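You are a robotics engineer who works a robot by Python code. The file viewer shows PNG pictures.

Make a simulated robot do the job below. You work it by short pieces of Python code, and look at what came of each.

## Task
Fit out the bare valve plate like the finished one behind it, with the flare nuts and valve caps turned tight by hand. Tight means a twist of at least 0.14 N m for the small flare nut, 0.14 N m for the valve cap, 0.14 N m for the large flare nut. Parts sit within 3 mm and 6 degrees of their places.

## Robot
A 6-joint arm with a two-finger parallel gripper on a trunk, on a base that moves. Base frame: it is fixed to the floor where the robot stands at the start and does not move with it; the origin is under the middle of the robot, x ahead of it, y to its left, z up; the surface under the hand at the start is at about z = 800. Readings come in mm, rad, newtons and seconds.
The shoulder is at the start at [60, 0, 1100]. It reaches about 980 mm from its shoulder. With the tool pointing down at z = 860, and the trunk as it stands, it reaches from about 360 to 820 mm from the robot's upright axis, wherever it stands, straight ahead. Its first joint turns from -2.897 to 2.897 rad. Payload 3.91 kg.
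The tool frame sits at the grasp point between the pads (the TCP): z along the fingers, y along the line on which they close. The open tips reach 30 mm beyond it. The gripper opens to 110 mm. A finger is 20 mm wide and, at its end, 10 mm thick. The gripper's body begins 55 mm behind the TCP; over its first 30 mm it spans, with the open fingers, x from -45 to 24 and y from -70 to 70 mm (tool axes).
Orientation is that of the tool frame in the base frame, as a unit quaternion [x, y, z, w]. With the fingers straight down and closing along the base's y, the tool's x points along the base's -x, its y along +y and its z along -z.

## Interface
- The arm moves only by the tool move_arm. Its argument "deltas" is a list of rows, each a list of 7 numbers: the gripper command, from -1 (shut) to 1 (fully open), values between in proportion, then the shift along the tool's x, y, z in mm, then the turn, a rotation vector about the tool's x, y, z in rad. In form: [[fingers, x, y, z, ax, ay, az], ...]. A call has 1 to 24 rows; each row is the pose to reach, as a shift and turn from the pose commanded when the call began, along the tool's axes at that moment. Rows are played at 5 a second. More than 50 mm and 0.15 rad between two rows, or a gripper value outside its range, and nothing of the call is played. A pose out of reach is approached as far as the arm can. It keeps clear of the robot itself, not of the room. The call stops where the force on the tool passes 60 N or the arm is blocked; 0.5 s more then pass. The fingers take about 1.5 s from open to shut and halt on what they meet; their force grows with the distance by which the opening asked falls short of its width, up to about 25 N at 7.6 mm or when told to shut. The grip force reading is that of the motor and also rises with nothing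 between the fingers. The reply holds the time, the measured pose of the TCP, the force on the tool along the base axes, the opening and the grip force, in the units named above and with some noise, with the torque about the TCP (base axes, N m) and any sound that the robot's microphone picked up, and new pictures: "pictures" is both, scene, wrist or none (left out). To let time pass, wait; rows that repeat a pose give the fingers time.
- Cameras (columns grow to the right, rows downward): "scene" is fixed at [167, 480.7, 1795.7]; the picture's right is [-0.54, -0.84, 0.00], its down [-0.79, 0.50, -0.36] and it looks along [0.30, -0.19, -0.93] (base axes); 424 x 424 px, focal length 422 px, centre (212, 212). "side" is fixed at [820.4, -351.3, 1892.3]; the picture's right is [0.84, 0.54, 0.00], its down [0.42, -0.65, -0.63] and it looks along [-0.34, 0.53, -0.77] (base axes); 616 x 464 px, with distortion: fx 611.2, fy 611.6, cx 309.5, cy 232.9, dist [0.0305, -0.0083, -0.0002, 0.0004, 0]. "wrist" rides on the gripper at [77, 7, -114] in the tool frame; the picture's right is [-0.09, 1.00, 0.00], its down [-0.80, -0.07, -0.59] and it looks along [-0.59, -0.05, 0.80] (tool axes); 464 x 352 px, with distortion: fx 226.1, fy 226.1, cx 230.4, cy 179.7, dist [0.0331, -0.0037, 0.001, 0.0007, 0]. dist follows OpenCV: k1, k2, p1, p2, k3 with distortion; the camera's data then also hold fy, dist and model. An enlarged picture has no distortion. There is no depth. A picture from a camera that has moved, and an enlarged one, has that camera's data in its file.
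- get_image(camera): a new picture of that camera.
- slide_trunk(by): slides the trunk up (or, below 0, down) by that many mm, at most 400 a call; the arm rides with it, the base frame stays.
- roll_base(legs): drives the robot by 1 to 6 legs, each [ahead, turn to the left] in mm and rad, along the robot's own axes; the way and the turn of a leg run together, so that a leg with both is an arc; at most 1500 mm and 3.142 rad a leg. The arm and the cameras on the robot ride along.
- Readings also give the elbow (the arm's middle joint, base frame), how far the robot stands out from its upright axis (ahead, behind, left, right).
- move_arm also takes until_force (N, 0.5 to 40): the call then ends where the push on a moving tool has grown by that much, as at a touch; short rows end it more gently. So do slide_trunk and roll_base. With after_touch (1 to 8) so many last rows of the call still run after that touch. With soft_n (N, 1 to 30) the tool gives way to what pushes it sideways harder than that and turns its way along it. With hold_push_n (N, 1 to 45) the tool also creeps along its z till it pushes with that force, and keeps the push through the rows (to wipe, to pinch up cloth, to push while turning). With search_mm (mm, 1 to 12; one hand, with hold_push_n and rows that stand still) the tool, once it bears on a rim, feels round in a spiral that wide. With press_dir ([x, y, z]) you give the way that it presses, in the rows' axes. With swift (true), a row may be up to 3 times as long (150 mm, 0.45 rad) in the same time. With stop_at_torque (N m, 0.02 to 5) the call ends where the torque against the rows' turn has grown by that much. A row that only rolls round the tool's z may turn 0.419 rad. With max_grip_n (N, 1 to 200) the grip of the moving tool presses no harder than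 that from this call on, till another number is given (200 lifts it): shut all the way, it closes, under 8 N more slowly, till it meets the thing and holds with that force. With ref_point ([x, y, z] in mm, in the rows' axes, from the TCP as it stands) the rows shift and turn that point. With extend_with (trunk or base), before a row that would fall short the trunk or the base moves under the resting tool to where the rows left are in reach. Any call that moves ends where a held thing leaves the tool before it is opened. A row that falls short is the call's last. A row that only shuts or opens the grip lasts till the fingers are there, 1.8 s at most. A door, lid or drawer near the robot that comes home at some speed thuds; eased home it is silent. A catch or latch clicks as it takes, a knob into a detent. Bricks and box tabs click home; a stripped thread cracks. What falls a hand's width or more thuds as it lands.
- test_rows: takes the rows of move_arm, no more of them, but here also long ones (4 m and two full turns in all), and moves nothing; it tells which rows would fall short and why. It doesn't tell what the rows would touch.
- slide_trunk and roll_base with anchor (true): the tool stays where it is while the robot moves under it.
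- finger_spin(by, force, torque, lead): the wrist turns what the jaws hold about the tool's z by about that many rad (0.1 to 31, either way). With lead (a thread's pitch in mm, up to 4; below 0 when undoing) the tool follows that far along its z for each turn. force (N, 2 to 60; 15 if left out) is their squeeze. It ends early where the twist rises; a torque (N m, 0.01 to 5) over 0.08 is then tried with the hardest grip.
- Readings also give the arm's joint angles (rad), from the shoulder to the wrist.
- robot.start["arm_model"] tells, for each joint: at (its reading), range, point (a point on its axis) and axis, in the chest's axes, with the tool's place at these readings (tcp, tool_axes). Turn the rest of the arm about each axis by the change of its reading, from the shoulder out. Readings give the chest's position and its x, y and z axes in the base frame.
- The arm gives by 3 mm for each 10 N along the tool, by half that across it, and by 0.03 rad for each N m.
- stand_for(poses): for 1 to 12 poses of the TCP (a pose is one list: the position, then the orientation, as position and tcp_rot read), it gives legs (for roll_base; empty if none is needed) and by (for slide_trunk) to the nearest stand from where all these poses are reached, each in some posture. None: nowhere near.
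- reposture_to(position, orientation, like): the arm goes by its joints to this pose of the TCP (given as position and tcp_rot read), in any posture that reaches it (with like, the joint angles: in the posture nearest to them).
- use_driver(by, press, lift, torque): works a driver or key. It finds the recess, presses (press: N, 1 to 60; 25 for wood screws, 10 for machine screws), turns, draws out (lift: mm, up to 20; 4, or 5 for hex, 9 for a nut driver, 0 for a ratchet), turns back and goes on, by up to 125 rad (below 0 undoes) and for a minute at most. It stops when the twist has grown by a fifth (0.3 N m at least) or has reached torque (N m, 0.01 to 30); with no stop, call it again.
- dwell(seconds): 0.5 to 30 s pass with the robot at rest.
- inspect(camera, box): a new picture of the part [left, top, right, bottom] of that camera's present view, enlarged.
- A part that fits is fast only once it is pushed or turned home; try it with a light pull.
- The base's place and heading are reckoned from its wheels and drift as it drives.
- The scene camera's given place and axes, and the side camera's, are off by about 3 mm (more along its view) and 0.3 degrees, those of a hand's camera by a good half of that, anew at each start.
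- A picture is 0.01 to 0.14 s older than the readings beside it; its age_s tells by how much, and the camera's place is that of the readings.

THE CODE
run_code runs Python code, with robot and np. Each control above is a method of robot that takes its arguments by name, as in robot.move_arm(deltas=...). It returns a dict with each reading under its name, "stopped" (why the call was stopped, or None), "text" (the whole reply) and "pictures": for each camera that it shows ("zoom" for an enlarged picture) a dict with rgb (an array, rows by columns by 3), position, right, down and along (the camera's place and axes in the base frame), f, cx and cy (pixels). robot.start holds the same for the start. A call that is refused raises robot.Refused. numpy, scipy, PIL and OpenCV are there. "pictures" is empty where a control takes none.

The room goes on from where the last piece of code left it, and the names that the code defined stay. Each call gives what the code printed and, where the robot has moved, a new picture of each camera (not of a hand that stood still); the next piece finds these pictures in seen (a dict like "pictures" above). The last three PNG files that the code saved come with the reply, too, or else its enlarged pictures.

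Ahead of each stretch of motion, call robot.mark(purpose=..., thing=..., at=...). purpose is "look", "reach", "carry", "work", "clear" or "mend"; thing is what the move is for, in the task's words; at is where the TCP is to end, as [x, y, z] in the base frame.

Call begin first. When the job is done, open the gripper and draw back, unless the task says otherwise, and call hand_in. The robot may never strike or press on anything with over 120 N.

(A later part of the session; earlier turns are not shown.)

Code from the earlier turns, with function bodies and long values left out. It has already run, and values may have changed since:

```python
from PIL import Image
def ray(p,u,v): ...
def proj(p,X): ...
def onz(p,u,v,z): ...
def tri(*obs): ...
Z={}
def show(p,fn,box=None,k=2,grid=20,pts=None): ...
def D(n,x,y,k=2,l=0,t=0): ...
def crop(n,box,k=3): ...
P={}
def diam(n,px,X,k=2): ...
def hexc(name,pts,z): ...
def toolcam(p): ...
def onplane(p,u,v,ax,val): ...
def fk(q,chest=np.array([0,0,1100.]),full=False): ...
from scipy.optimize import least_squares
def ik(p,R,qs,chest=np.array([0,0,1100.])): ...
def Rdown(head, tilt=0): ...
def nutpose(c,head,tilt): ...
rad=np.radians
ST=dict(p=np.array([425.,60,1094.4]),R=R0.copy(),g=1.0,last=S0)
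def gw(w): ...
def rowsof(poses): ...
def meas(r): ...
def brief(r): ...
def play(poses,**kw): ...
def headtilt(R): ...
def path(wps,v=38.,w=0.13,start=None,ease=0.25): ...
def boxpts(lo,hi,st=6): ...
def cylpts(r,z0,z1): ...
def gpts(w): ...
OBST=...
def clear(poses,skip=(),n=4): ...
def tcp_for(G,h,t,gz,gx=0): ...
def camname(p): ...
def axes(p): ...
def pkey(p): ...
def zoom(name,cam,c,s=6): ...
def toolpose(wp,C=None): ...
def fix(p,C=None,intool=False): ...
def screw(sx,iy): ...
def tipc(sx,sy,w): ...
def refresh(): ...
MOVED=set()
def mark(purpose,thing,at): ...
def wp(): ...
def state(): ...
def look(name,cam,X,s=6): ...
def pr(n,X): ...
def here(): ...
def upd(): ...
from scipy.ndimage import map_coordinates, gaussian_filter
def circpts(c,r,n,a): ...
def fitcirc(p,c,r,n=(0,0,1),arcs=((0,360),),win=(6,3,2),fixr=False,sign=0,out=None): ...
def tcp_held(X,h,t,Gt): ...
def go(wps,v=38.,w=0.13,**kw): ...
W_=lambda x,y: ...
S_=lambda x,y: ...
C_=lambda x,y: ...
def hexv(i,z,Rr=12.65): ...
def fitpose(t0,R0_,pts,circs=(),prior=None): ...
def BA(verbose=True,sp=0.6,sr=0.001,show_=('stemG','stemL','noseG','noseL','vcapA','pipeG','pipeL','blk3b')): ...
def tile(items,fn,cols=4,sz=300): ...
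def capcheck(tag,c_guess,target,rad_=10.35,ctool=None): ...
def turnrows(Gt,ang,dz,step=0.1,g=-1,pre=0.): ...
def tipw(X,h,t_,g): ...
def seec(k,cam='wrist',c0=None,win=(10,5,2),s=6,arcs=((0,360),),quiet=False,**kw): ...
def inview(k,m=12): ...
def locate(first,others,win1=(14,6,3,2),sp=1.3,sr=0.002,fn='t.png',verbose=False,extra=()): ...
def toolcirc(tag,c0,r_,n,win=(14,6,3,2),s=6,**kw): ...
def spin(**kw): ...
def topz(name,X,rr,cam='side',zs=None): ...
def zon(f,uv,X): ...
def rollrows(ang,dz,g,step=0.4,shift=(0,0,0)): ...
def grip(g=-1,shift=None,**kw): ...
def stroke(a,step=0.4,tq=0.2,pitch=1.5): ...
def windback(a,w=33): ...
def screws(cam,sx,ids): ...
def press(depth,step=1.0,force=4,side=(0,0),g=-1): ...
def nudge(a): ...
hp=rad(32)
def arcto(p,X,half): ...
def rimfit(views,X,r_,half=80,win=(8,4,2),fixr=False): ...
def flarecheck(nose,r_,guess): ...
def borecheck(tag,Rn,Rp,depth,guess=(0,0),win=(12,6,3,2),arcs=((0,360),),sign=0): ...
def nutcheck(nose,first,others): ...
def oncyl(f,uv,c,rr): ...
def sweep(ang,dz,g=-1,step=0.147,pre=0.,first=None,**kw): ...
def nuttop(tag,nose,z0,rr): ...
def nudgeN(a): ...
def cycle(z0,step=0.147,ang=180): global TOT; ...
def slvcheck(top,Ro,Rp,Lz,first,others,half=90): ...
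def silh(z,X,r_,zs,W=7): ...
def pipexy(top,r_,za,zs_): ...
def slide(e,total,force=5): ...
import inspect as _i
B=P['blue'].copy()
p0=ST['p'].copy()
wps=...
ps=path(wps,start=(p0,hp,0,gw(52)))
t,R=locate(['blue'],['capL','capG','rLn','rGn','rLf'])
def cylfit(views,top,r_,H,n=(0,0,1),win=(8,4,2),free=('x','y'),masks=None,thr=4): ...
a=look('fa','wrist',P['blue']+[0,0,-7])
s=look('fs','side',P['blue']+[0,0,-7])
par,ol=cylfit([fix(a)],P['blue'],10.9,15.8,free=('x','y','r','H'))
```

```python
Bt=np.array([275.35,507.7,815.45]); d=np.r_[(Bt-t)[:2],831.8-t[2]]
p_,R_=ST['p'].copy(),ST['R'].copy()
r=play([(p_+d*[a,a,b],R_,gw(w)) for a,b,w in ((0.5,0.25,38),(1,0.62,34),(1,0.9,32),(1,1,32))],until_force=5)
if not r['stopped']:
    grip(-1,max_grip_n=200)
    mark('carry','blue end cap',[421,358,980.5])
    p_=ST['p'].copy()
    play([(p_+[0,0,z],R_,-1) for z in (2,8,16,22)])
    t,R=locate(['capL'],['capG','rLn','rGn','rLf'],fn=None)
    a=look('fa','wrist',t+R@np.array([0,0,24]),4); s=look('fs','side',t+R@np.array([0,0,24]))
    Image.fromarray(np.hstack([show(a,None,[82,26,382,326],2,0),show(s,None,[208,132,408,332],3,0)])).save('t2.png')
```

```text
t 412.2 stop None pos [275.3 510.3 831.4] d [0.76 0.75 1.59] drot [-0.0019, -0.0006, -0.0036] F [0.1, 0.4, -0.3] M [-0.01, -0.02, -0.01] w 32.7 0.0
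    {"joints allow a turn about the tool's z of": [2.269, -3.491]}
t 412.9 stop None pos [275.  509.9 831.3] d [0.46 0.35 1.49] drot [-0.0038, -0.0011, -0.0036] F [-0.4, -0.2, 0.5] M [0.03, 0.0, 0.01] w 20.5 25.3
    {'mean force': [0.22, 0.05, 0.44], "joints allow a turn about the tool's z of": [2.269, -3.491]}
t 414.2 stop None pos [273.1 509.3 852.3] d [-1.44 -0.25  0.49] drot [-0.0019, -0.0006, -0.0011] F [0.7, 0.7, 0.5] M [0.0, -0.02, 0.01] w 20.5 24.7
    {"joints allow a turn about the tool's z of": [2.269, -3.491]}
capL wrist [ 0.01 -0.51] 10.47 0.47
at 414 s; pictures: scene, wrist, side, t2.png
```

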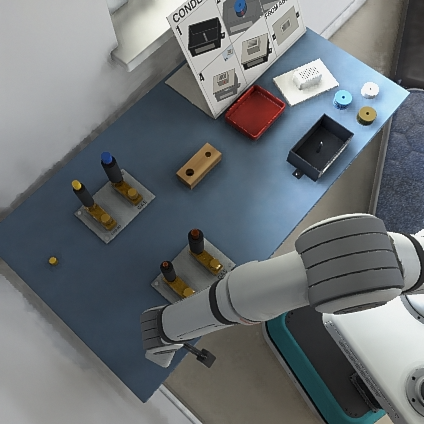

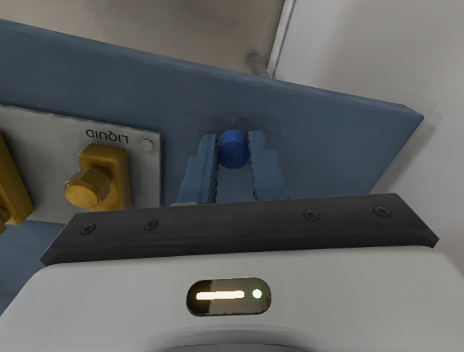

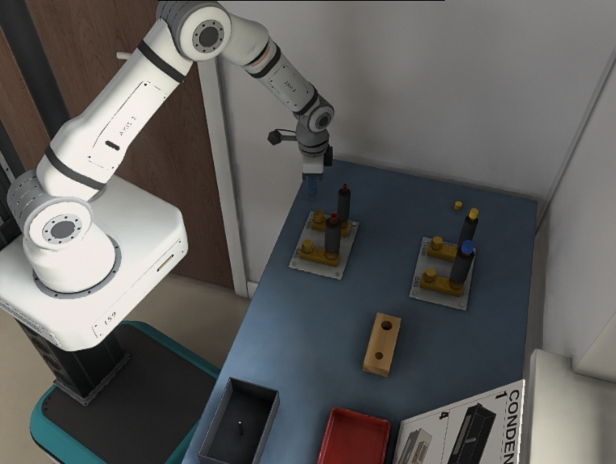

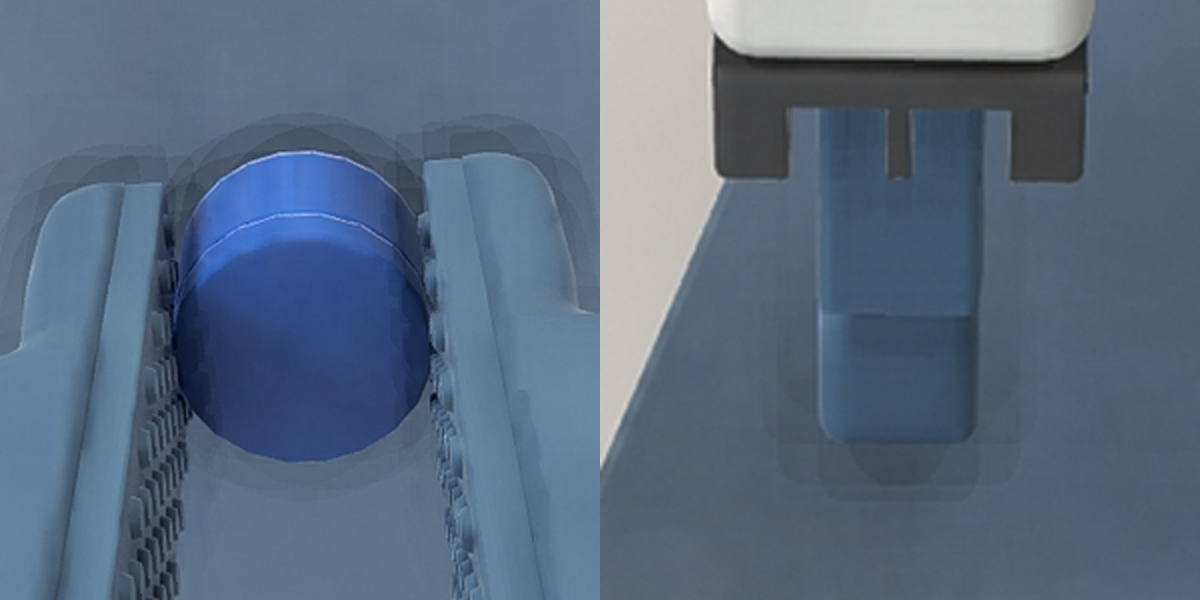

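```python
ft=fix(a,intool=True)
mask=np.r_[np.abs(np.linspace(-1,1,40))<0.72,np.zeros(14,bool),np.abs(np.linspace(-1,1,40))<0.75,np.zeros(14,bool)]
par,ol=cylfit([ft],[0,0,16.3],10.92,15.4,n=(0,0,-1),free=('x','y','z'),masks=[mask],win=(10,5,2))
par2,ol2=cylfit([ft],[par['x'],par['y'],16.3],10.92,15.4,n=(0,0,-1),free=('x','y'),masks=[mask],win=(10,5,2))
par3,ol3=cylfit([ft],[par['x'],par['y'],par['z']],10.92,15.4,n=(0,0,-1),free=('x','y','z','H'),masks=[mask],win=(5,2))
show(a,'t2.png',[82,26,382,326],3,0,pts=ol[0])
print(t,R[:,2])
G=P['topG']+[-0.25,0.15,0]
p0=ST['p'].copy()
wps=[(p0+[2,-2,70],hp,0,-1),(np.array([305,468,1008]),hp,0,-1),(np.array([365,400,1026]),hp,0,-1),(np.array([G[0]-4,G[1]+3,1016]),hp,0,-1),(np.array([G[0],G[1],1000]),hp,0,-1)]
ps=path(wps,v=32)
print(len(ps),clear(ps,skip=('blue',),n=8))
for p,R_,g in ps: print(np.round(p,1),clear([(p,R_,gw(22))],skip=('blue',),n=2))
```

```text
{'x': -0.71, 'y': -0.08, 'z': 17.56, 'r': 10.92, 'H': 15.4, 'a': 0.0, 'b': 0.0} err 0.21 58
{'x': -0.1, 'y': 0.04, 'z': 16.3, 'r': 10.92, 'H': 15.4, 'a': 0.0, 'b': 0.0} err 0.54 58
{'x': -1.56, 'y': -0.15, 'z': 18.79, 'r': 10.92, 'H': 16.14, 'a': 0.0, 'b': 0.0} err 0.2 58
[274.13 508.26 854.02] [ 0. -0. -1.]
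13 [('fing:pipeG2', 9.0), ('fing:table', 32.8), ('fing:slvG2', 33.5), ('fing:pipeL2', 51.6), ('body:slvL2', 62.3), ('fing:slvL2', 65.1), ('body:pipeL2', 70.1), ('body:stemL', 74.9)]
[274.6 509.5 862.8] [('fing:table', 32.8), ('body:slvL2', 62.8)]
[275.  509.1 884.8] [('fing:table', 54.8), ('body:slvL2', 62.3)]
[276.2 507.9 916.1] [('body:slvL2', 69.3), ('body:pipeL2', 70.1)]
[279.8 503.1 946.8] [('body:pipeL2', 76.3), ('body:slvL2', 85.0)]
[287.3 492.3 975.3] [('fing:slvL2', 83.1), ('fing:pipeL2', 88.0)]
[ 298.4  476.8 1000.1] [('fing:slvL2', 74.8), ('fing:pipeL2', 76.5)]
[ 315.3  454.9 1014.3] [('fing:pipeL2', 61.3), ('fing:slvL2', 67.0)]
[ 334.8  431.5 1021.7] [('fing:pipeL2', 53.7), ('fing:slvL2', 64.7)]
[ 356.   408.6 1025.6] [('fing:pipeL2', 51.7), ('fing:pipeG2', 62.0)]
[ 379.6  388.  1025.3] [('fing:pipeG2', 39.7), ('fing:pipeL2', 48.1)]
[ 404.7  369.7 1021.3] [('fing:pipeG2', 30.3), ('fing:slvG2', 54.8)]
[ 419.1  359.4 1010.7] [('fing:pipeG2', 19.7), ('fing:slvG2', 44.2)]
[ 421.   358.1 1000. ] [('fing:pipeG2', 9.4), ('fing:slvG2', 33.5)]
at 414 s; pictures: t2.png
```

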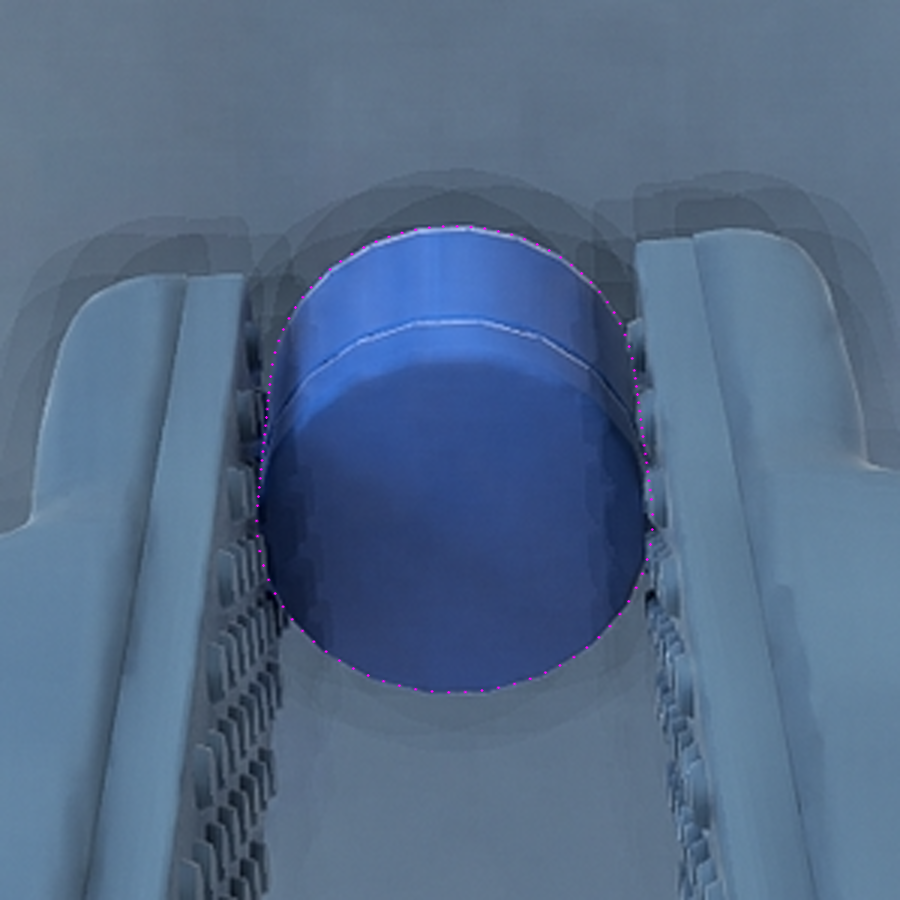

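```python
Cb=np.array([-0.4,0,16.9])
Gt=tcp_held(G+[0,0,15.4+6],hp,0,Cb)-[0.6,0,1.5]
wps[-1]=(Gt,hp,0,-1); print(Gt)
mark('carry','blue end cap',[421,358,981.5])
go(wps,v=32)
t,R=locate(['capL','capG'],['rLn','rGn','rGf'],win1=(10,5,3,2),fn=None)
X=t+R@Cb; print('cap top via tool - pipe top',X-P['topG'],R[:,2])
a=look('fa','wrist',X+[0,0,-18],5); s=look('fs','side',X+[0,0,-18],8)
Image.fromarray(np.hstack([show(a,None,[82,26,382,326],2,0),show(s,None,[158,82,458,382],2,0)])).save('t2.png')
```

```text
[420.01 357.84 997.48]
t 417.1 stop None pos [419.3 357.3 997.7] d [-0.71 -0.54  0.22] drot [-0.0044, 0.0008, -0.0011] F [0.1, 0.2, 0.2] M [-0.01, -0.02, 0.05] w 20.5 24.9
    {"joints allow a turn about the tool's z of": [2.793, -3.142]}
capL wrist [0.16 0.77] 10.37 0.25 
capG wrist [0.2  0.59] 10.45 0.32 
cap top via tool - pipe top [-0.15 -0.92 21.15] [-0. -0. -1.]
at 417 s; pictures: scene, wrist, side, t2.png
```

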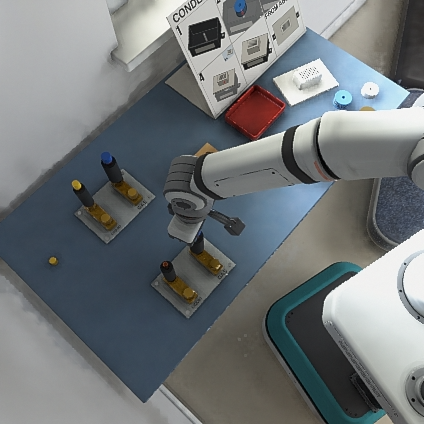

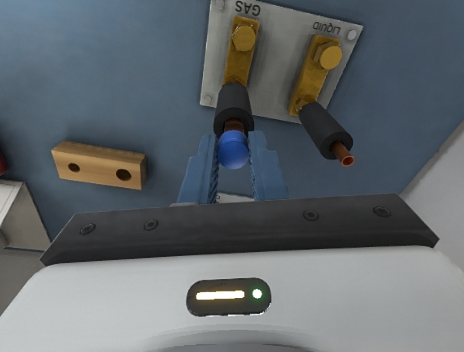

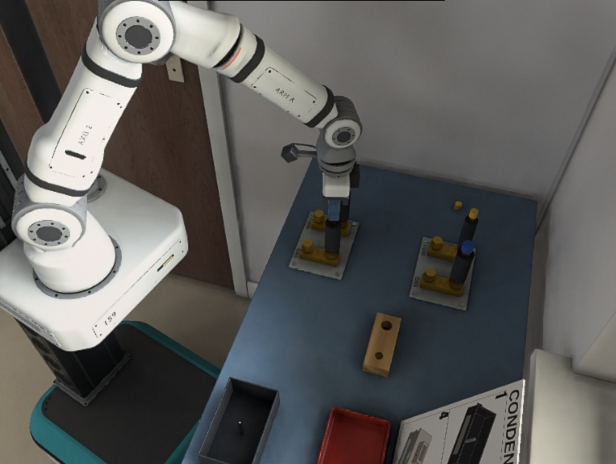

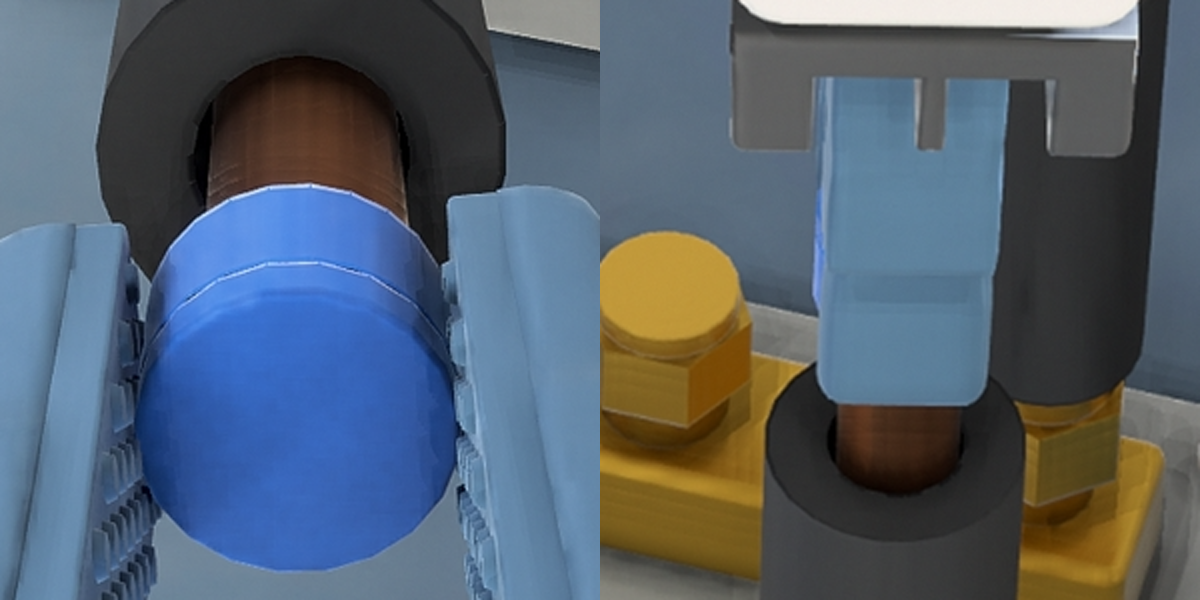

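```python
pp=pipexy('topG',7.94,[12,15,18],[14,17,20]); print('pipe',pp)
fa_,fs_=fix(a),fix(s)
par,ol=cylfit([fa_],X,10.92,15.4,free=('x','y'),masks=[mask],win=(8,4,2))
par0,ol0=cylfit([fs_],X,10.92,15.4,free=('a',),win=(0.5,),thr=-1)
def oneside(z,X,r_,zs,sg,W=2.0):
    f=fix(z); v=X-f['position']; v[2]=0; D_=np.linalg.norm(v); v/=D_; sv=np.array([-v[1],v[0],0]); im=z['rgb'].astype(float); ss=np.arange(-W,W+.01,0.2)
    for zz in zs:
        Q=proj(f,np.array([X[0],X[1],zz])+np.outer(sg*(r_+ss),sv)); V=np.stack([map_coordinates(im[...,c],[Q[:,1],Q[:,0]],order=1) for c in range(3)],-1)
        print(round(zz,1),(V[:,2]-V[:,1]).astype(int).tolist())
    print('ss',np.round(ss,1).tolist(),sv)
oneside(s,X,10.92,X[2]-np.array([2,6,10,14]),1)
oneside(s,X,10.92,X[2]-np.array([2,6,10,14]),-1)
aa=np.linspace(0,6.28,40)
Image.fromarray(np.hstack([show(a,None,[82,26,382,326],2,0,pts=ol[0]+list(proj(fa_,circpts(P['topG']+np.r_[pp,0],7.94,(0,0,1),aa)[0]))),show(s,None,[208,132,408,332],3,0,pts=list(proj(fs_,circpts(X,10.92,(0,0,1),aa)[0]))+list(proj(fs_,circpts(X-[0,0,15.4],10.92,(0,0,1),aa)[0])))])).save('t2.png')
```

```text
miss 0.01 dr 0.02
  miss 0.22 dr 0.26
pipe [-0.2 -0.1]
{'x': 421.06, 'y': 356.96, 'z': 981.83, 'r': 10.92, 'H': 15.4, 'a': 0.0, 'b': 0.0} err 0.35 58
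{'x': 421.06, 'y': 356.98, 'z': 981.83, 'r': 10.92, 'H': 15.4, 'a': -0.62, 'b': 0.0} err 0.59 108
979.8 [29, 29, 29, 29, 28, 26, 25, 31, 45, 59, 67, 59, 42, 29, 21, 17, 17, 17, 17, 18, 17]
975.8 [30, 30, 30, 30, 29, 32, 40, 52, 64, 69, 66, 57, 42, 29, 21, 17, 17, 18, 18, 17, 17]
971.8 [30, 30, 30, 32, 38, 48, 60, 70, 74, 72, 63, 49, 35, 24, 18, 17, 17, 17, 16, 16, 16]
967.8 [30, 29, 29, 29, 30, 33, 41, 54, 64, 66, 61, 51, 38, 27, 19, 15, 15, 15, 15, 15, 15]
ss [-2.0, -1.8, -1.6, -1.4, -1.2, -1.0, -0.8, -0.6, -0.4, -0.2, -0.0, 0.2, 0.4, 0.6, 0.8, 1.0, 1.2, 1.4, 1.6, 1.8, 2.0] [-0.87 -0.49  0.  ]
979.8 [26, 26, 26, 26, 26, 25, 25, 25, 25, 25, 25, 25, 25, 22, 17, 10, 5, 3, 2, 2, 2]
975.8 [26, 26, 26, 26, 26, 26, 25, 25, 25, 25, 25, 25, 25, 22, 17, 12, 7, 4, 3, 2, 2]
971.8 [26, 26, 26, 26, 27, 26, 26, 26, 25, 25, 25, 23, 20, 15, 9, 5, 2, 1, 1, 1, 2]
967.8 [24, 24, 24, 24, 23, 23, 24, 24, 24, 23, 21, 18, 13, 8, 4, 2, 2, 2, 1, 1, 1]
ss [-2.0, -1.8, -1.6, -1.4, -1.2, -1.0, -0.8, -0.6, -0.4, -0.2, -0.0, 0.2, 0.4, 0.6, 0.8, 1.0, 1.2, 1.4, 1.6, 1.8, 2.0] [-0.87 -0.49  0.  ]
at 417 s; pictures: t2.png
```

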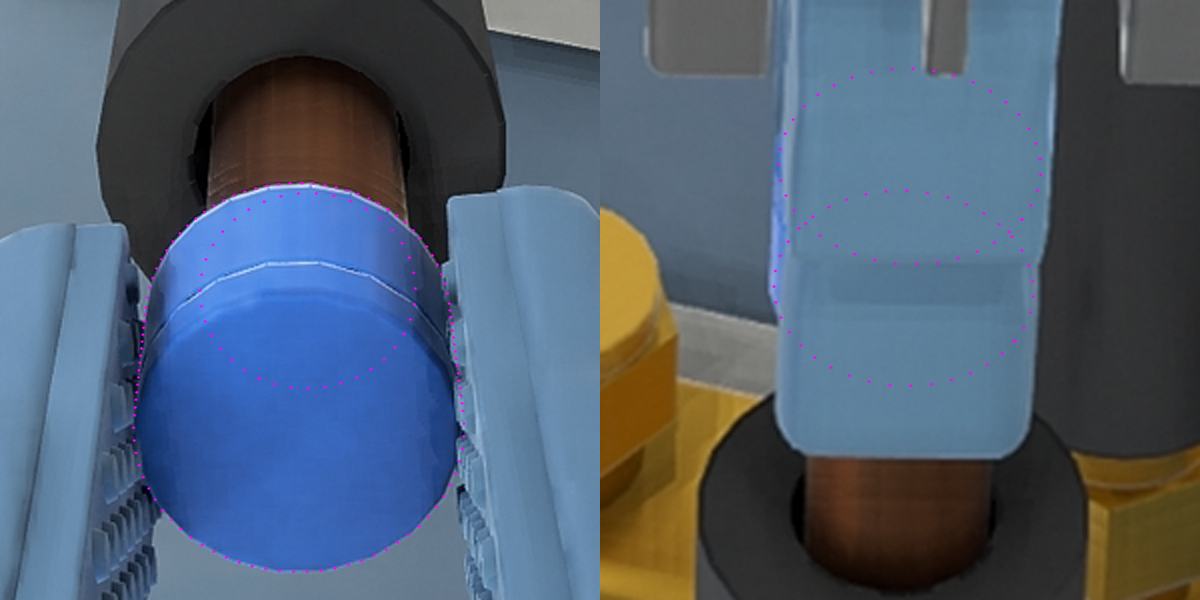

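```python
def capcheck(Cb,top,rc,rp,H=15.4,first=('capL','capG'),others=('rLn','rGn','rGf'),za=(12,15,18),zs=(14,17,20),mask=mask):
    t,R=locate(first,others,win1=(10,5,3,2),fn=None)
    X=t+R@Cb; print('cap top via tool - pipe top',X-P[top],np.round(R[:,2],4).tolist())
    a=look('fa','wrist',X+[0,0,-18],5); s=look('fs','side',X+[0,0,-18],8); fa_,fs_=fix(a),fix(s)
    pp=pipexy(top,rp,list(za),list(zs)); print('pipe',pp)
    par,ol=cylfit([fa_],X,rc,H,free=('x','y'),masks=[mask],win=(8,4,2)); aa=np.linspace(0,6.28,40)
    Image.fromarray(np.hstack([show(a,None,[82,26,382,326],2,0,pts=ol[0]+list(proj(fa_,circpts(P[top]+np.r_[pp,0],rp,(0,0,1),aa)[0]))),show(s,None,[208,132,408,332],3,0,pts=list(proj(fs_,circpts(X,rc,(0,0,1),aa)[0]))+list(proj(fs_,circpts(X-[0,0,H],rc,(0,0,1),aa)[0])))])).save('t2.png')
    return X,pp,par
p_,R_=ST['p'].copy(),ST['R'].copy()
play([(p_+[0.3*a_,1.0*a_,-d_],R_,-1) for a_,d_ in ((0.7,1.5),(1,3.2),(1,4))],until_force=4)
Cb=np.array([-0.1,0,16.5])
X,pp,par=capcheck(Cb,'topG',10.92,7.94)
oneside(Z['fs'],X,10.92,X[2]-np.array([6,10]),1)
```

```text
t 418.1 stop None pos [420.4 359.5 993.8] d [0.09 0.66 0.32] drot [-0.0025, 0.0014, -0.0011] F [-0.2, 0.4, -0.6] M [0.01, -0.02, 0.01] w 20.5 25.0
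    {"joints allow a turn about the tool's z of": [2.793, -3.142]}
capL wrist [ 0.41 -0.11] 10.33 0.26 
capG wrist [0.31 0.  ] 10.42 0.31 
cap top via tool - pipe top [ 0.05  0.38 17.32] [0.0003, -0.0026, -1.0]
  miss 0.29 dr 0.06
  miss -0.04 dr 1.51
pipe [-0.11  0.28]
{'x': 421.36, 'y': 358.36, 'z': 978.01, 'r': 10.92, 'H': 15.4, 'a': 0.0, 'b': 0.0} err 0.54 58
972.0 [30, 30, 30, 30, 31, 39, 50, 60, 66, 61, 51, 37, 25, 19, 16, 16, 16, 16, 16, 15, 16]
968.0 [29, 29, 33, 42, 55, 69, 76, 76, 71, 60, 46, 31, 22, 17, 16, 16, 15, 15, 15, 15, 15]
ss [-2.0, -1.8, -1.6, -1.4, -1.2, -1.0, -0.8, -0.6, -0.4, -0.2, -0.0, 0.2, 0.4, 0.6, 0.8, 1.0, 1.2, 1.4, 1.6, 1.8, 2.0] [-0.87 -0.49  0.  ]
at 418 s; pictures: scene, wrist, side, t2.png
```

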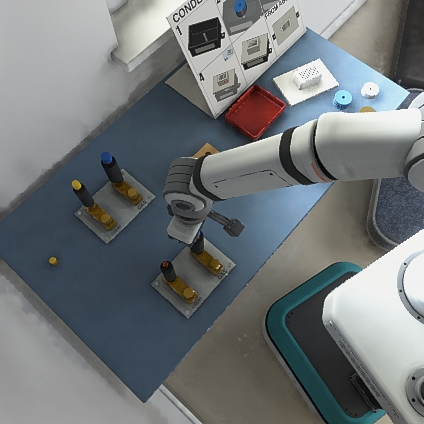

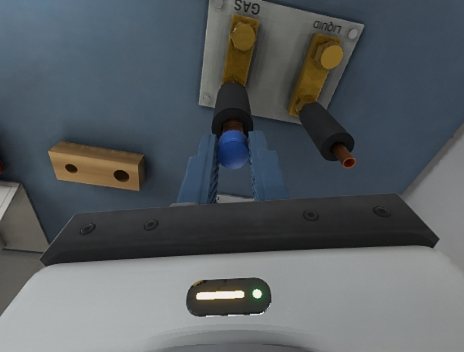

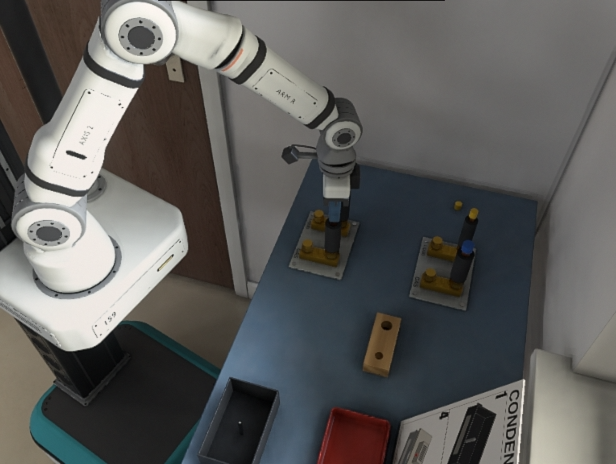

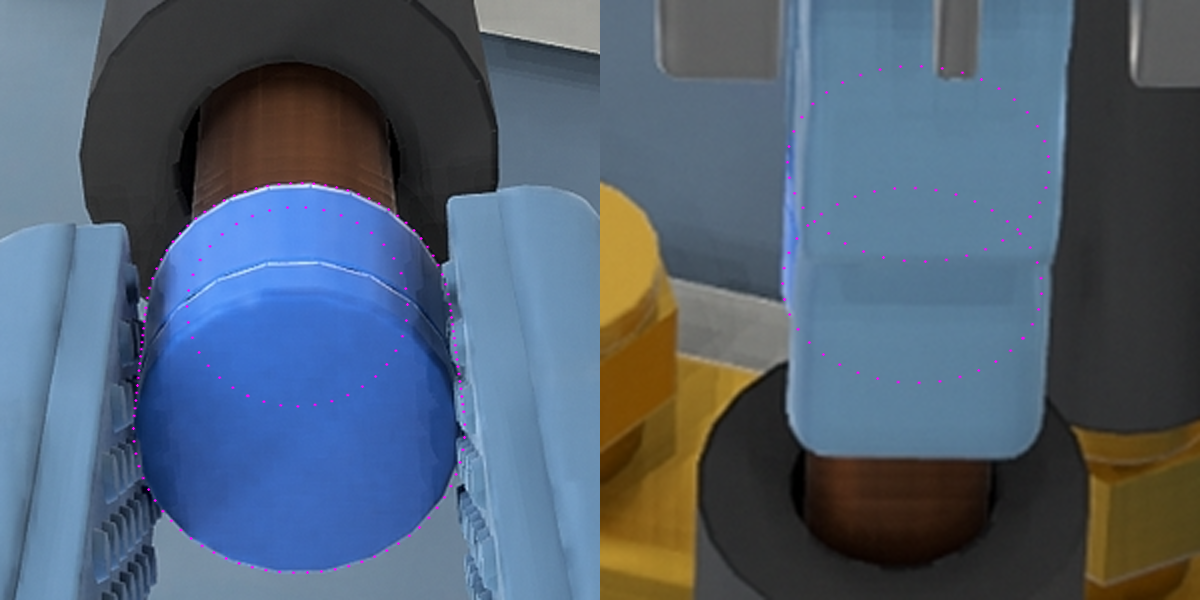

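```python
mark('work','blue end cap',[420.2,359.2,980.3])
r,went=press(17,step=1.0,force=8,side=(-0.2,-0.15))
t,R=locate(['capL','capG'],['rLn','rGn','rGf'],win1=(10,5,3,2),fn=None)
X=t+R@Cb; print('cap top via tool - pipe top',X-P['topG'])
a=look('fa','wrist',X+[0,0,-14],4); s=look('fs','side',X+[0,0,-18],6)
par,ol=cylfit([fix(a,intool=True)],Cb,10.92,15.4,n=(0,0,-1),free=('x','y','z'),masks=[mask],win=(10,5,2))
Image.fromarray(np.hstack([show(a,None,[82,26,382,326],2,0,pts=ol[0]),show(s,None,[158,82,458,382],2,0)])).save('t2.png'); print(r['text'])
```

```text
t 421.6 stop None pos [419.7 360.7 979. ] d [-0.41  2.01  2.52] drot [-0.0019, -0.0006, -0.0011] F [-0.6, -0.8, 5.2] M [-0.02, 0.0, -0.03] w 20.5 24.8
    {"joints allow a turn about the tool's z of": [2.793, -3.142]}
  went down 14.8
capL wrist [0.68 0.51] 10.38 0.27 
capG wrist [0.79 0.25] 10.47 0.28 
cap top via tool - pipe top [0.   0.13 3.03]
{'x': -0.62, 'y': -0.04, 'z': 17.37, 'r': 10.92, 'H': 15.4, 'a': 0.0, 'b': 0.0} err 0.15 58
time_s: 421.6
position: [419.7, 360.7, 979.0]
tcp_rot: [-0.275, 0.961, -0.001, 0.0]
wrist_force: [-0.6, -0.8, 5.2]
ft_torque: [-0.02, 0.0, -0.03]
grip_width: 20.5
grip_force: 24.8
joint angles: [-0.784, 0.513, 0.0, 1.88, -0.003, 0.749, 0.229]
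elbow: [220.3, 162.4, 1429.7]
joints allow a turn about the tool's z of: [2.793, -3.142]
trunk travel left (down, up): [-525.0, 85.0]
robot x, y, heading: [-0.7, -1.9, 0.0]
stands out: [480.0, 260.0, 419.0, 263.0]
chest position: [-0.4, 0.5, 1099.6]
chest axes: [[1.0, 0.0, 0.0001], [0.0, 1.0, 0.0001], [-0.0001, -0.0001, 1.0]]
at 422 s; pictures: scene, wrist, side, t2.png
```

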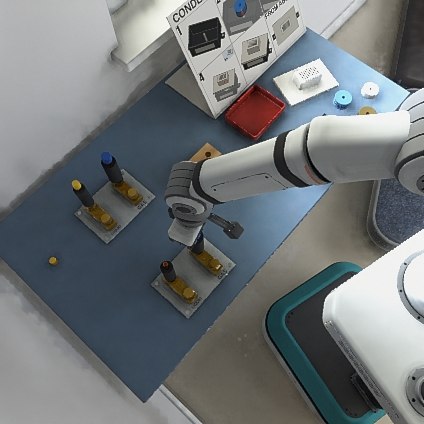

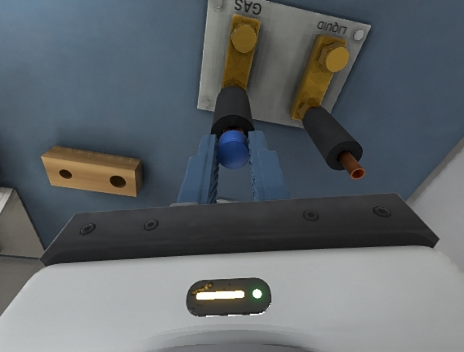

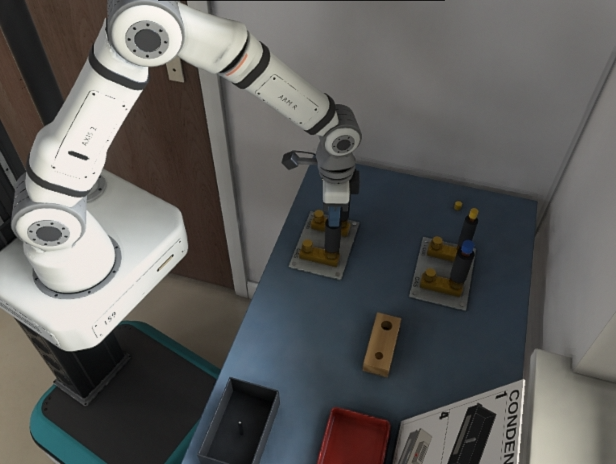

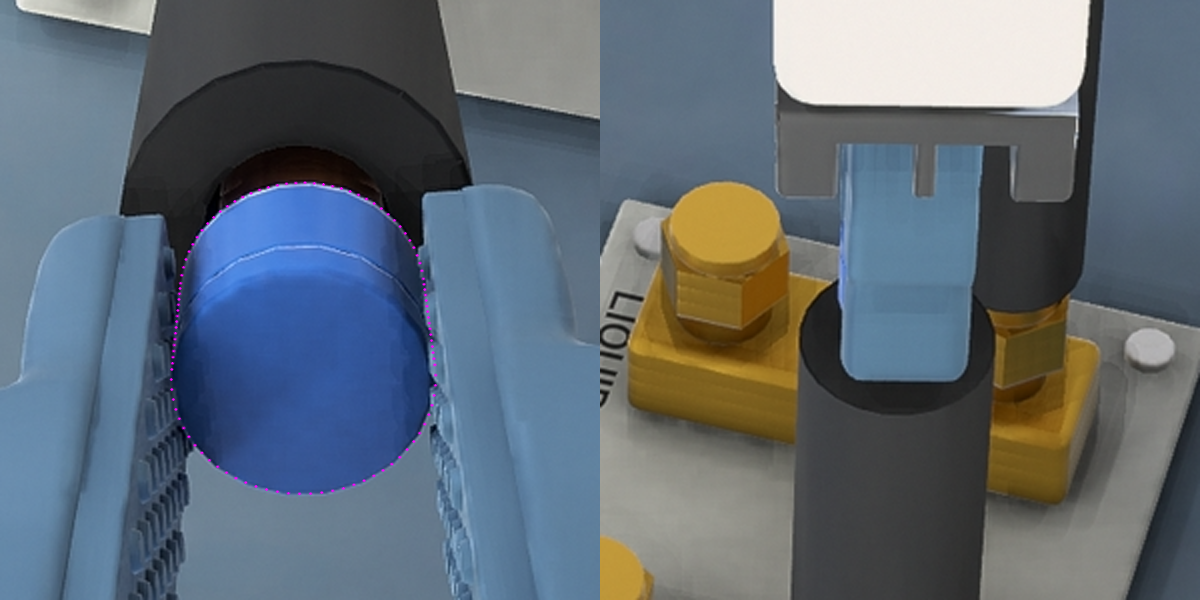

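```python
p_,R_=ST['p'].copy(),ST['R'].copy()
r=play([(p_+[0,0,-d_],R_,-1) for d_ in (1.2,2.4,3.5,3.5)]); print(r['text'].split('\n')[3:8])
r=play([(p_+[0,0,d_],R_,-1) for d_ in (-1.5,0.8,2.0,2.8,2.8,2.8)]); print(r['text'].split('\n')[3:8])
```

```text
t 422.5 stop None pos [419.7 360.7 979. ] d [-0.41  2.01  6.02] drot [-0.0014, -0.0025, -0.0011] F [-0.6, -0.3, 11.2] M [-0.04, 0.04, 0.0] w 20.5 24.6
    {"joints allow a turn about the tool's z of": [2.793, -3.142], 'heard': 'snap'}
['wrist_force: [-0.6, -0.3, 11.2]', 'ft_torque: [-0.04, 0.04, 0.0]', 'grip_width: 20.5', 'grip_force: 24.6', 'joint angles: [-0.784, 0.515, 0.0, 1.878, -0.003, 0.749, 0.229]']
t 423.8 stop None pos [420.5 357.8 979.6] d [ 0.39 -0.89  0.32] drot [-0.0019, -0.0006, 0.0008] F [0.0, -0.6, 1.8] M [0.0, -0.01, 0.0] w 20.5 25.0
    {'mean force': [-0.38, 0.02, 1.09], "joints allow a turn about the tool's z of": [2.793, -3.142]}
['wrist_force: [0.0, -0.6, 1.8]', 'mean force: [-0.38, 0.02, 1.09]', 'ft_torque: [0.0, -0.01, 0.0]', 'grip_width: 20.5', 'grip_force: 25.0']
at 424 s; pictures: scene, wrist, side
```

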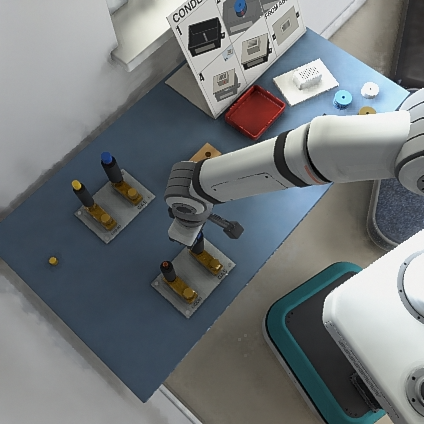

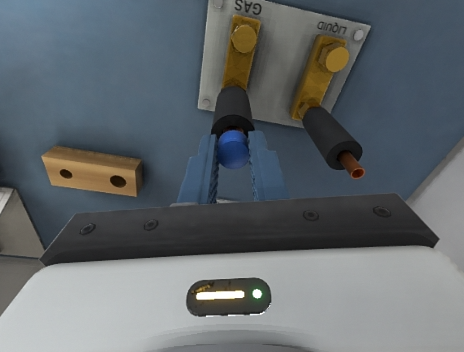

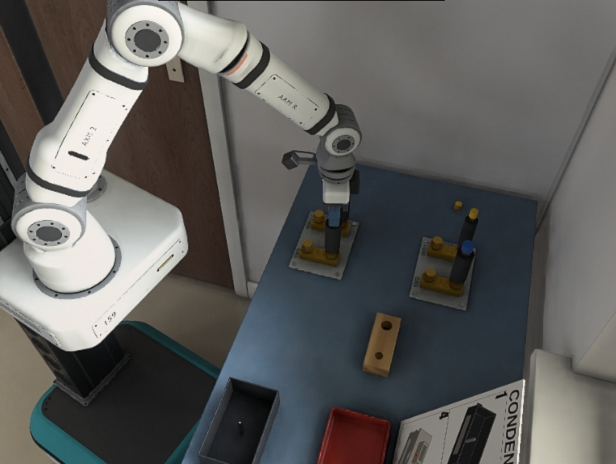

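```python
p_,R_=ST['p'].copy(),ST['R'].copy()
r=play([(p_+[0,0,d_],R_,-1) for d_ in (1.0,1.9,1.9,1.9)])
t,R=locate(['capL','capG'],['rLn','rGn','rGf'],win1=(10,5,3,2),fn=None)
X=t+R@Cb; print('cap top via tool - pipe top',X-P['topG'])
```

```text
t 424.7 stop None pos [420.3 358.  980. ] d [ 0.19 -0.69 -1.18] drot [-0.0044, 0.0008, 0.0008] F [-0.2, 0.5, -5.0] M [0.01, -0.01, 0.01] w 20.5 25.0
    {'mean force': [-0.03, -0.03, -4.65], "joints allow a turn about the tool's z of": [2.793, -3.142]}
capL wrist [-0.03  0.2 ] 10.36 0.3 
capG wrist [0.06 0.11] 10.45 0.34 
cap top via tool - pipe top [-0.24  0.17  4.01]
at 425 s; pictures: scene, wrist, side, 1353_zoom.png, 1356_zoom.png, 1360_zoom.png
```

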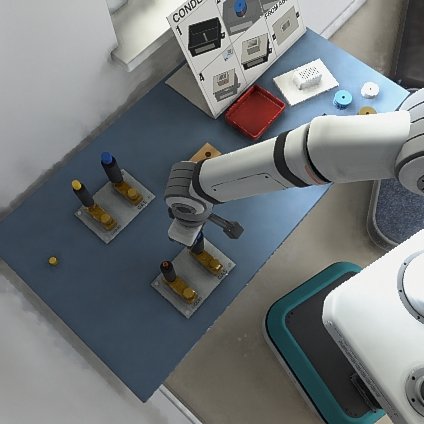

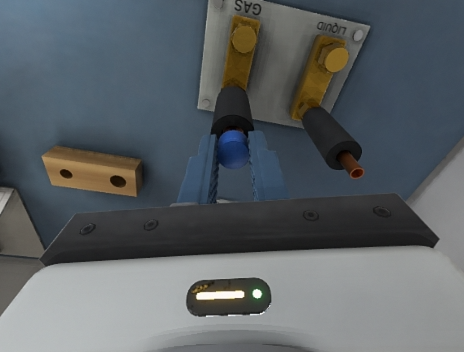

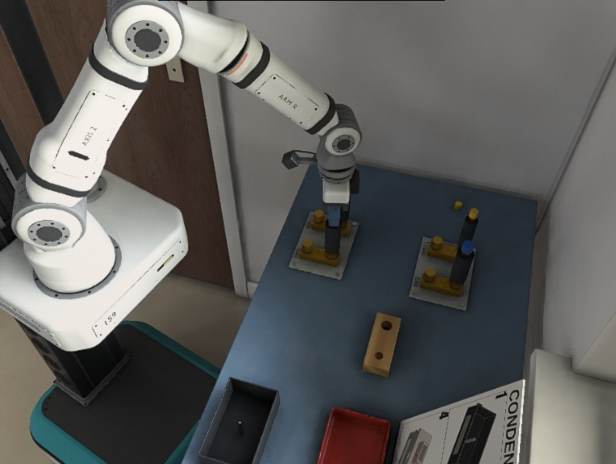

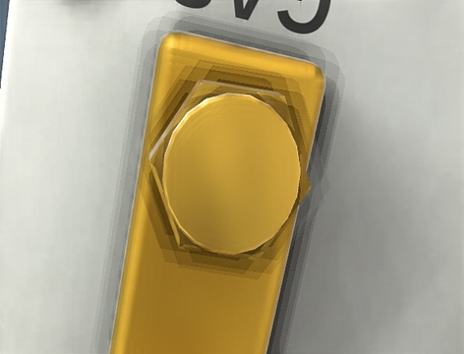

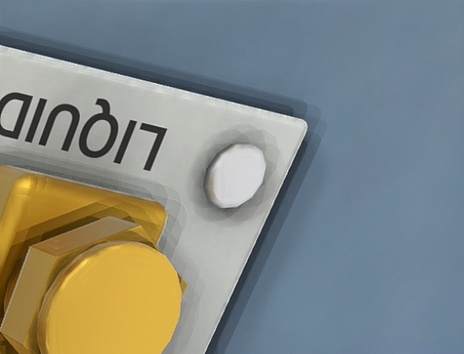

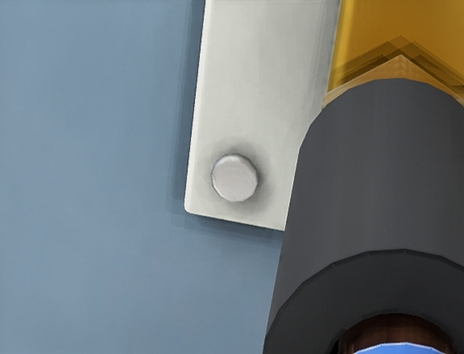

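```python
OBST['pipeG2']=(np.array([421.1,357.9,964.7]),11); MOVED.add('blue') if isinstance(MOVED,set) else MOVED.append('blue'); OBST.pop('blue',None)
zy=[look('_y'+c,c,P['yellow']+[0,0,-7],8) for c in ('side','scene')]
par,ol=cylfit([fix(z) for z in zy],P['yellow'],7.8,15.5,free=('x','y','z','r','H'),win=(6,3,2))
Yt=np.array([par['x'],par['y'],par['z']])
q0=np.array(ST['last']['joint angles'])
for h in (40,45,51):
  for tl in (15,20,24,28,32,36):
    R_=Rdown(rad(h),rad(-tl)); p=Yt-R_@np.array([-1.2,0,20])
    q,e=ik(p,R_,np.array([-0.7,0.9,0,1.0,0,1.0,0]))
    pp_=P['topL']+[0,0,4]-R_@np.array([-1.2,0,20]); q2,e2=ik(pp_,R_,q0)
    print(h,tl,np.round(q,2).tolist(),round(e,1),clear([(p,R_,gw(36))],skip=('yellow',),n=4),'|',np.round(q2,2).tolist(),round(e2,1))
print([ (j['range']) for j in robot.start['arm_model']['joints']] if 'joints' in robot.start['arm_model'] else robot.start['arm_model'])
```

```text
{'x': 588.28, 'y': 660.78, 'z': 815.5, 'r': 7.71, 'H': 15.29, 'a': 0.0, 'b': 0.0} err 0.1 216
40 15 [-1.53, 2.03, 0.0, -0.12, -0.06, 0.93, 0.3] 12.4 [('fing:table', 2.9), ('body:wall', 44.3), ('fing:wall', 66.5), ('body:yellow', 72.6)] | [-1.57, 0.97, 0.0, 1.6, -0.14, 0.32, 0.43] 0.0
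40 20 [-1.54, 2.0, 0.0, -0.05, -0.09, 0.84, 0.32] 0.0 [('fing:table', 2.3), ('body:wall', 47.1), ('fing:wall', 67.2), ('body:yellow', 71.9)] | [-1.58, 0.94, 0.0, 1.67, -0.26, 0.21, 0.55] 0.0
40 24 [-1.54, 1.86, 0.0, 0.27, -0.13, 0.61, 0.37] 0.0 [('fing:table', 1.8), ('body:wall', 49.3), ('fing:wall', 67.8), ('body:f_capL', 70.3)] | [-1.59, 0.93, 0.0, 1.71, -0.42, 0.12, 0.72] 0.0
40 28 [-1.55, 1.8, 0.0, 0.41, -6.47, 0.45, 6.7] 0.0 [('fing:table', 1.4), ('body:wall', 51.5), ('body:f_capL', 67.4), ('fing:wall', 67.7)] | [-1.6, 0.92, 0.0, 1.76, -0.74, 0.04, 1.04] 0.0
40 32 [-1.55, 1.77, 0.0, 0.52, -0.27, 0.32, 0.5] 0.0 [('fing:table', 1.1), ('body:wall', 53.7), ('body:f_capL', 64.9), ('body:table', 65.7)] | [-1.61, 0.91, 0.0, 1.81, 1.81, -0.31, -1.5] 0.0
40 36 [-1.56, 1.74, 0.0, 0.61, -3.54, -0.51, 3.78] 0.0 [('fing:table', 0.8), ('body:wall', 55.8), ('body:table', 60.6), ('body:f_capL', 62.7)] | [-1.61, 0.91, 0.0, 1.85, 1.18, -0.34, -0.87] 0.0
45 15 [-1.53, 2.03, 0.0, -0.12, -0.04, 0.93, 0.2] 11.8 [('fing:table', 2.9), ('body:wall', 46.4), ('fing:wall', 67.4), ('body:yellow', 72.6)] | [-1.56, 0.96, 0.0, 1.61, -0.09, 0.32, 0.29] 0.0
45 20 [-1.53, 1.98, 0.0, 0.01, -0.05, 0.81, 0.21] 0.0 [('fing:table', 2.3), ('body:wall', 49.7), ('fing:wall', 68.2), ('body:yellow', 71.9)] | [-1.57, 0.94, 0.0, 1.67, -0.16, 0.19, 0.37] 0.0
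45 24 [-1.53, 1.86, 0.0, 0.28, -0.08, 0.59, 0.24] 0.0 [('fing:table', 1.8), ('body:wall', 52.3), ('fing:wall', 68.0), ('body:f_capL', 69.2)] | [-1.57, 0.93, 0.0, 1.72, -0.28, 0.09, 0.49] 0.0
45 28 [-1.53, 1.8, 0.0, 0.43, -0.11, 0.43, 0.27] 0.0 [('fing:table', 1.4), ('body:wall', 55.0), ('body:f_capL', 65.7), ('fing:wall', 67.8)] | [-1.58, 0.92, 0.0, 1.77, -0.55, -0.0, 0.76] 0.0
45 32 [-1.54, 1.76, 0.0, 0.54, -0.16, 0.3, 0.32] 0.0 [('fing:table', 1.1), ('body:wall', 57.6), ('body:f_capL', 62.5), ('body:table', 65.7)] | [-1.58, 0.91, 0.0, 1.81, 1.8, -0.25, -1.59] 0.0
45 36 [-1.54, 1.73, 0.0, 0.63, -0.25, 0.17, 0.41] 0.0 [('fing:table', 0.8), ('body:f_capL', 59.3), ('body:wall', 60.1), ('body:table', 60.6)] | [-1.59, 0.91, 0.0, 1.86, 0.87, -0.29, -0.66] 0.0
51 15 [-1.52, 2.03, 0.0, -0.12, -0.0, 0.92, 0.07] 11.5 [('fing:table', 2.9), ('body:wall', 49.4), ('fing:wall', 68.9), ('body:f_yel', 69.7)] | [-1.55, 0.96, 0.0, 1.61, -0.02, 0.31, 0.12] 0.0
51 20 [-1.52, 1.97, 0.0, 0.03, -0.01, 0.79, 0.08] 0.0 [('fing:table', 2.3), ('body:wall', 53.3), ('fing:wall', 68.7), ('body:f_yel', 69.2)] | [-1.55, 0.94, 0.0, 1.67, -0.04, 0.18, 0.14] 0.0
51 24 [-1.52, 1.85, 0.0, 0.29, -0.01, 0.58, 0.08] 0.0 [('fing:table', 1.8), ('body:wall', 56.4), ('fing:wall', 68.5), ('body:f_yel', 69.2)] | [-1.55, 0.93, 0.0, 1.72, -0.07, 0.08, 0.17] 0.0
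51 28 [-1.52, 1.79, 0.0, 0.44, -6.29, 0.42, 6.36] 0.0 [('fing:table', 1.4), ('body:wall', 59.5), ('body:f_capL', 65.2), ('fing:wall', 68.3)] | [-1.55, 0.91, 0.0, 1.77, -0.16, -0.03, 0.25] 0.0
51 32 [-1.52, 1.76, 0.0, 0.54, -0.01, 0.28, 0.08] 0.0 [('fing:table', 1.1), ('body:f_capL', 60.9), ('body:wall', 62.6), ('body:table', 65.7)] | [-1.55, 0.91, 0.0, 1.82, -4.17, -0.18, 4.27] 0.0
51 36 [-1.52, 1.73, 0.0, 0.63, -0.02, 0.15, 0.09] 0.0 [('fing:table', 0.8), ('body:f_capL', 56.5), ('body:table', 60.6), ('body:wall', 65.6)] | [-1.56, 0.91, 0.0, 1.86, 0.25, -0.25, -0.15] 0.0
{'at': [-0.16249, 0.04485, 0.0, 2.19144, 0.0, 0.9053, 0.16249], 'range': [[-2.86234, 2.86234], [-1.46608, 2.05949], [0.0, 0.0], [0.03491, 2.56563], [-2.86234, 2.86234], [-2.00713, 2.00713], [-3.00197, 3.00197]], 'point': [[59.9, 0.0, -159.8], [59.9, 0.0, 0.2], [65.2, 0.8, 120.0], [114.9, 9.0, 398.1], [229.8, 27.8, 354.7], [425.1, 59.8, 199.4], [425.1, 59.8, 129.4]], 'axis': [[0.0001, 0.0, -1.0], [-0.1618, 0.9868, 0.0], [0.0, 0.0, 0.0], [-0.1618, 0.9868, 0.0], [0.7763, 0.1273, -0.6174], [-0.1618, 0.9868, 0.0], [0.0001, 0.0, -1.0]], 'slides': [False, False, False, False, False, False, False], 'tcp': [425.1, 59.8, -5.6], 'tool_axes': [[-1.0, 0.0, -0.0001], [0.0, 1.0, 0.0], [0.0001, 0.0, -1.0]]}
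at 425 s; pictures: 1363_zoom.png, 1365_zoom.png
```

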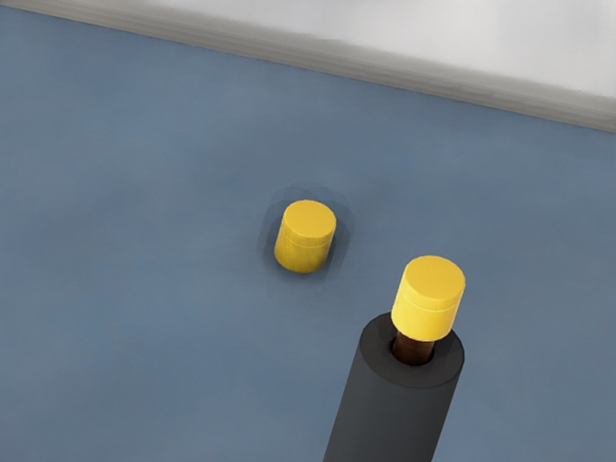

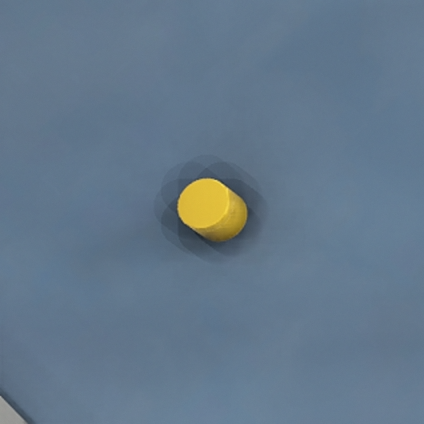

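```python
import dis,types
used={}
def names(co):
    o={i.argval for i in dis.get_instructions(co) if i.opname=='LOAD_GLOBAL'}
    for c_ in co.co_consts:
        if isinstance(c_,types.CodeType): o|=names(c_)
    return o
for k_,v_ in list(globals().items()):
    if isinstance(v_,types.FunctionType) and v_.__globals__ is globals():
        for n_ in names(v_.__code__):
            if n_ in globals() and not callable(globals()[n_]) and not isinstance(globals()[n_],types.ModuleType): used.setdefault(n_,[]).append(k_)
print(used)
```

```text
{'robot': ['zoom', 'play', '_zoom', 'mark', 'wp', 'spin'], 'Z': ['D', 'crop', 'diam', '_zoom', 'pr', 'borecheck', 'pipexy'], 'P': ['hexc', 'BA', 'refresh', 'seec', 'capcheck', 'inview', 'flarecheck', 'nutcheck', 'nuttop', 'cycle', 'slvcheck', 'pipexy'], 'tc': ['toolcam', 'toolpose', 'fix', 'BA'], 'Rc_tool': ['toolcam'], 'PT': ['fk'], 'AX': ['fk'], 'q0': ['fk'], 'JI': ['fk', 'ik', 'state'], 'AM': ['fk'], 'GZ': ['nutpose'], 'ST': ['sweep', 'rowsof', 'brief', 'play', 'path', 'go', 'state', 'f', 'upd', 'turnrows', 'spin', 'rollrows', 'grip', 'stroke', 'windback', 'press', 'nudge', 'nudgeN', 'cycle', 'slide'], 'nmT': ['sweep', 'nutcheck', 'nudgeN'], 'LOG': ['play', 'spin'], 'BODY': ['gpts'], 'TZ': ['clear'], 'OBST': ['clear', 'refresh'], 'ef': ['clear'], 'el': ['clear'], 'CAM': ['camname', 'BA', 'look'], 'Rc_nom': ['toolpose', 'fix', 'BA'], 'CAL': ['toolpose', 'fix', 'BA', 'screws'], 'ORD': ['BA', 'seec'], 'OBS': ['BA', 'locate'], 'TOBS': ['BA', 'screws'], 'MOVED': ['refresh'], 'RAD': ['seec'], 'flT': ['flarecheck'], 'ntT': ['borecheck'], 'upN': ['borecheck', 'nutcheck'], 'g35': ['cycle'], 'TOT': ['cycle']}
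at 425 s; pictures: none, as the robot has not moved
```

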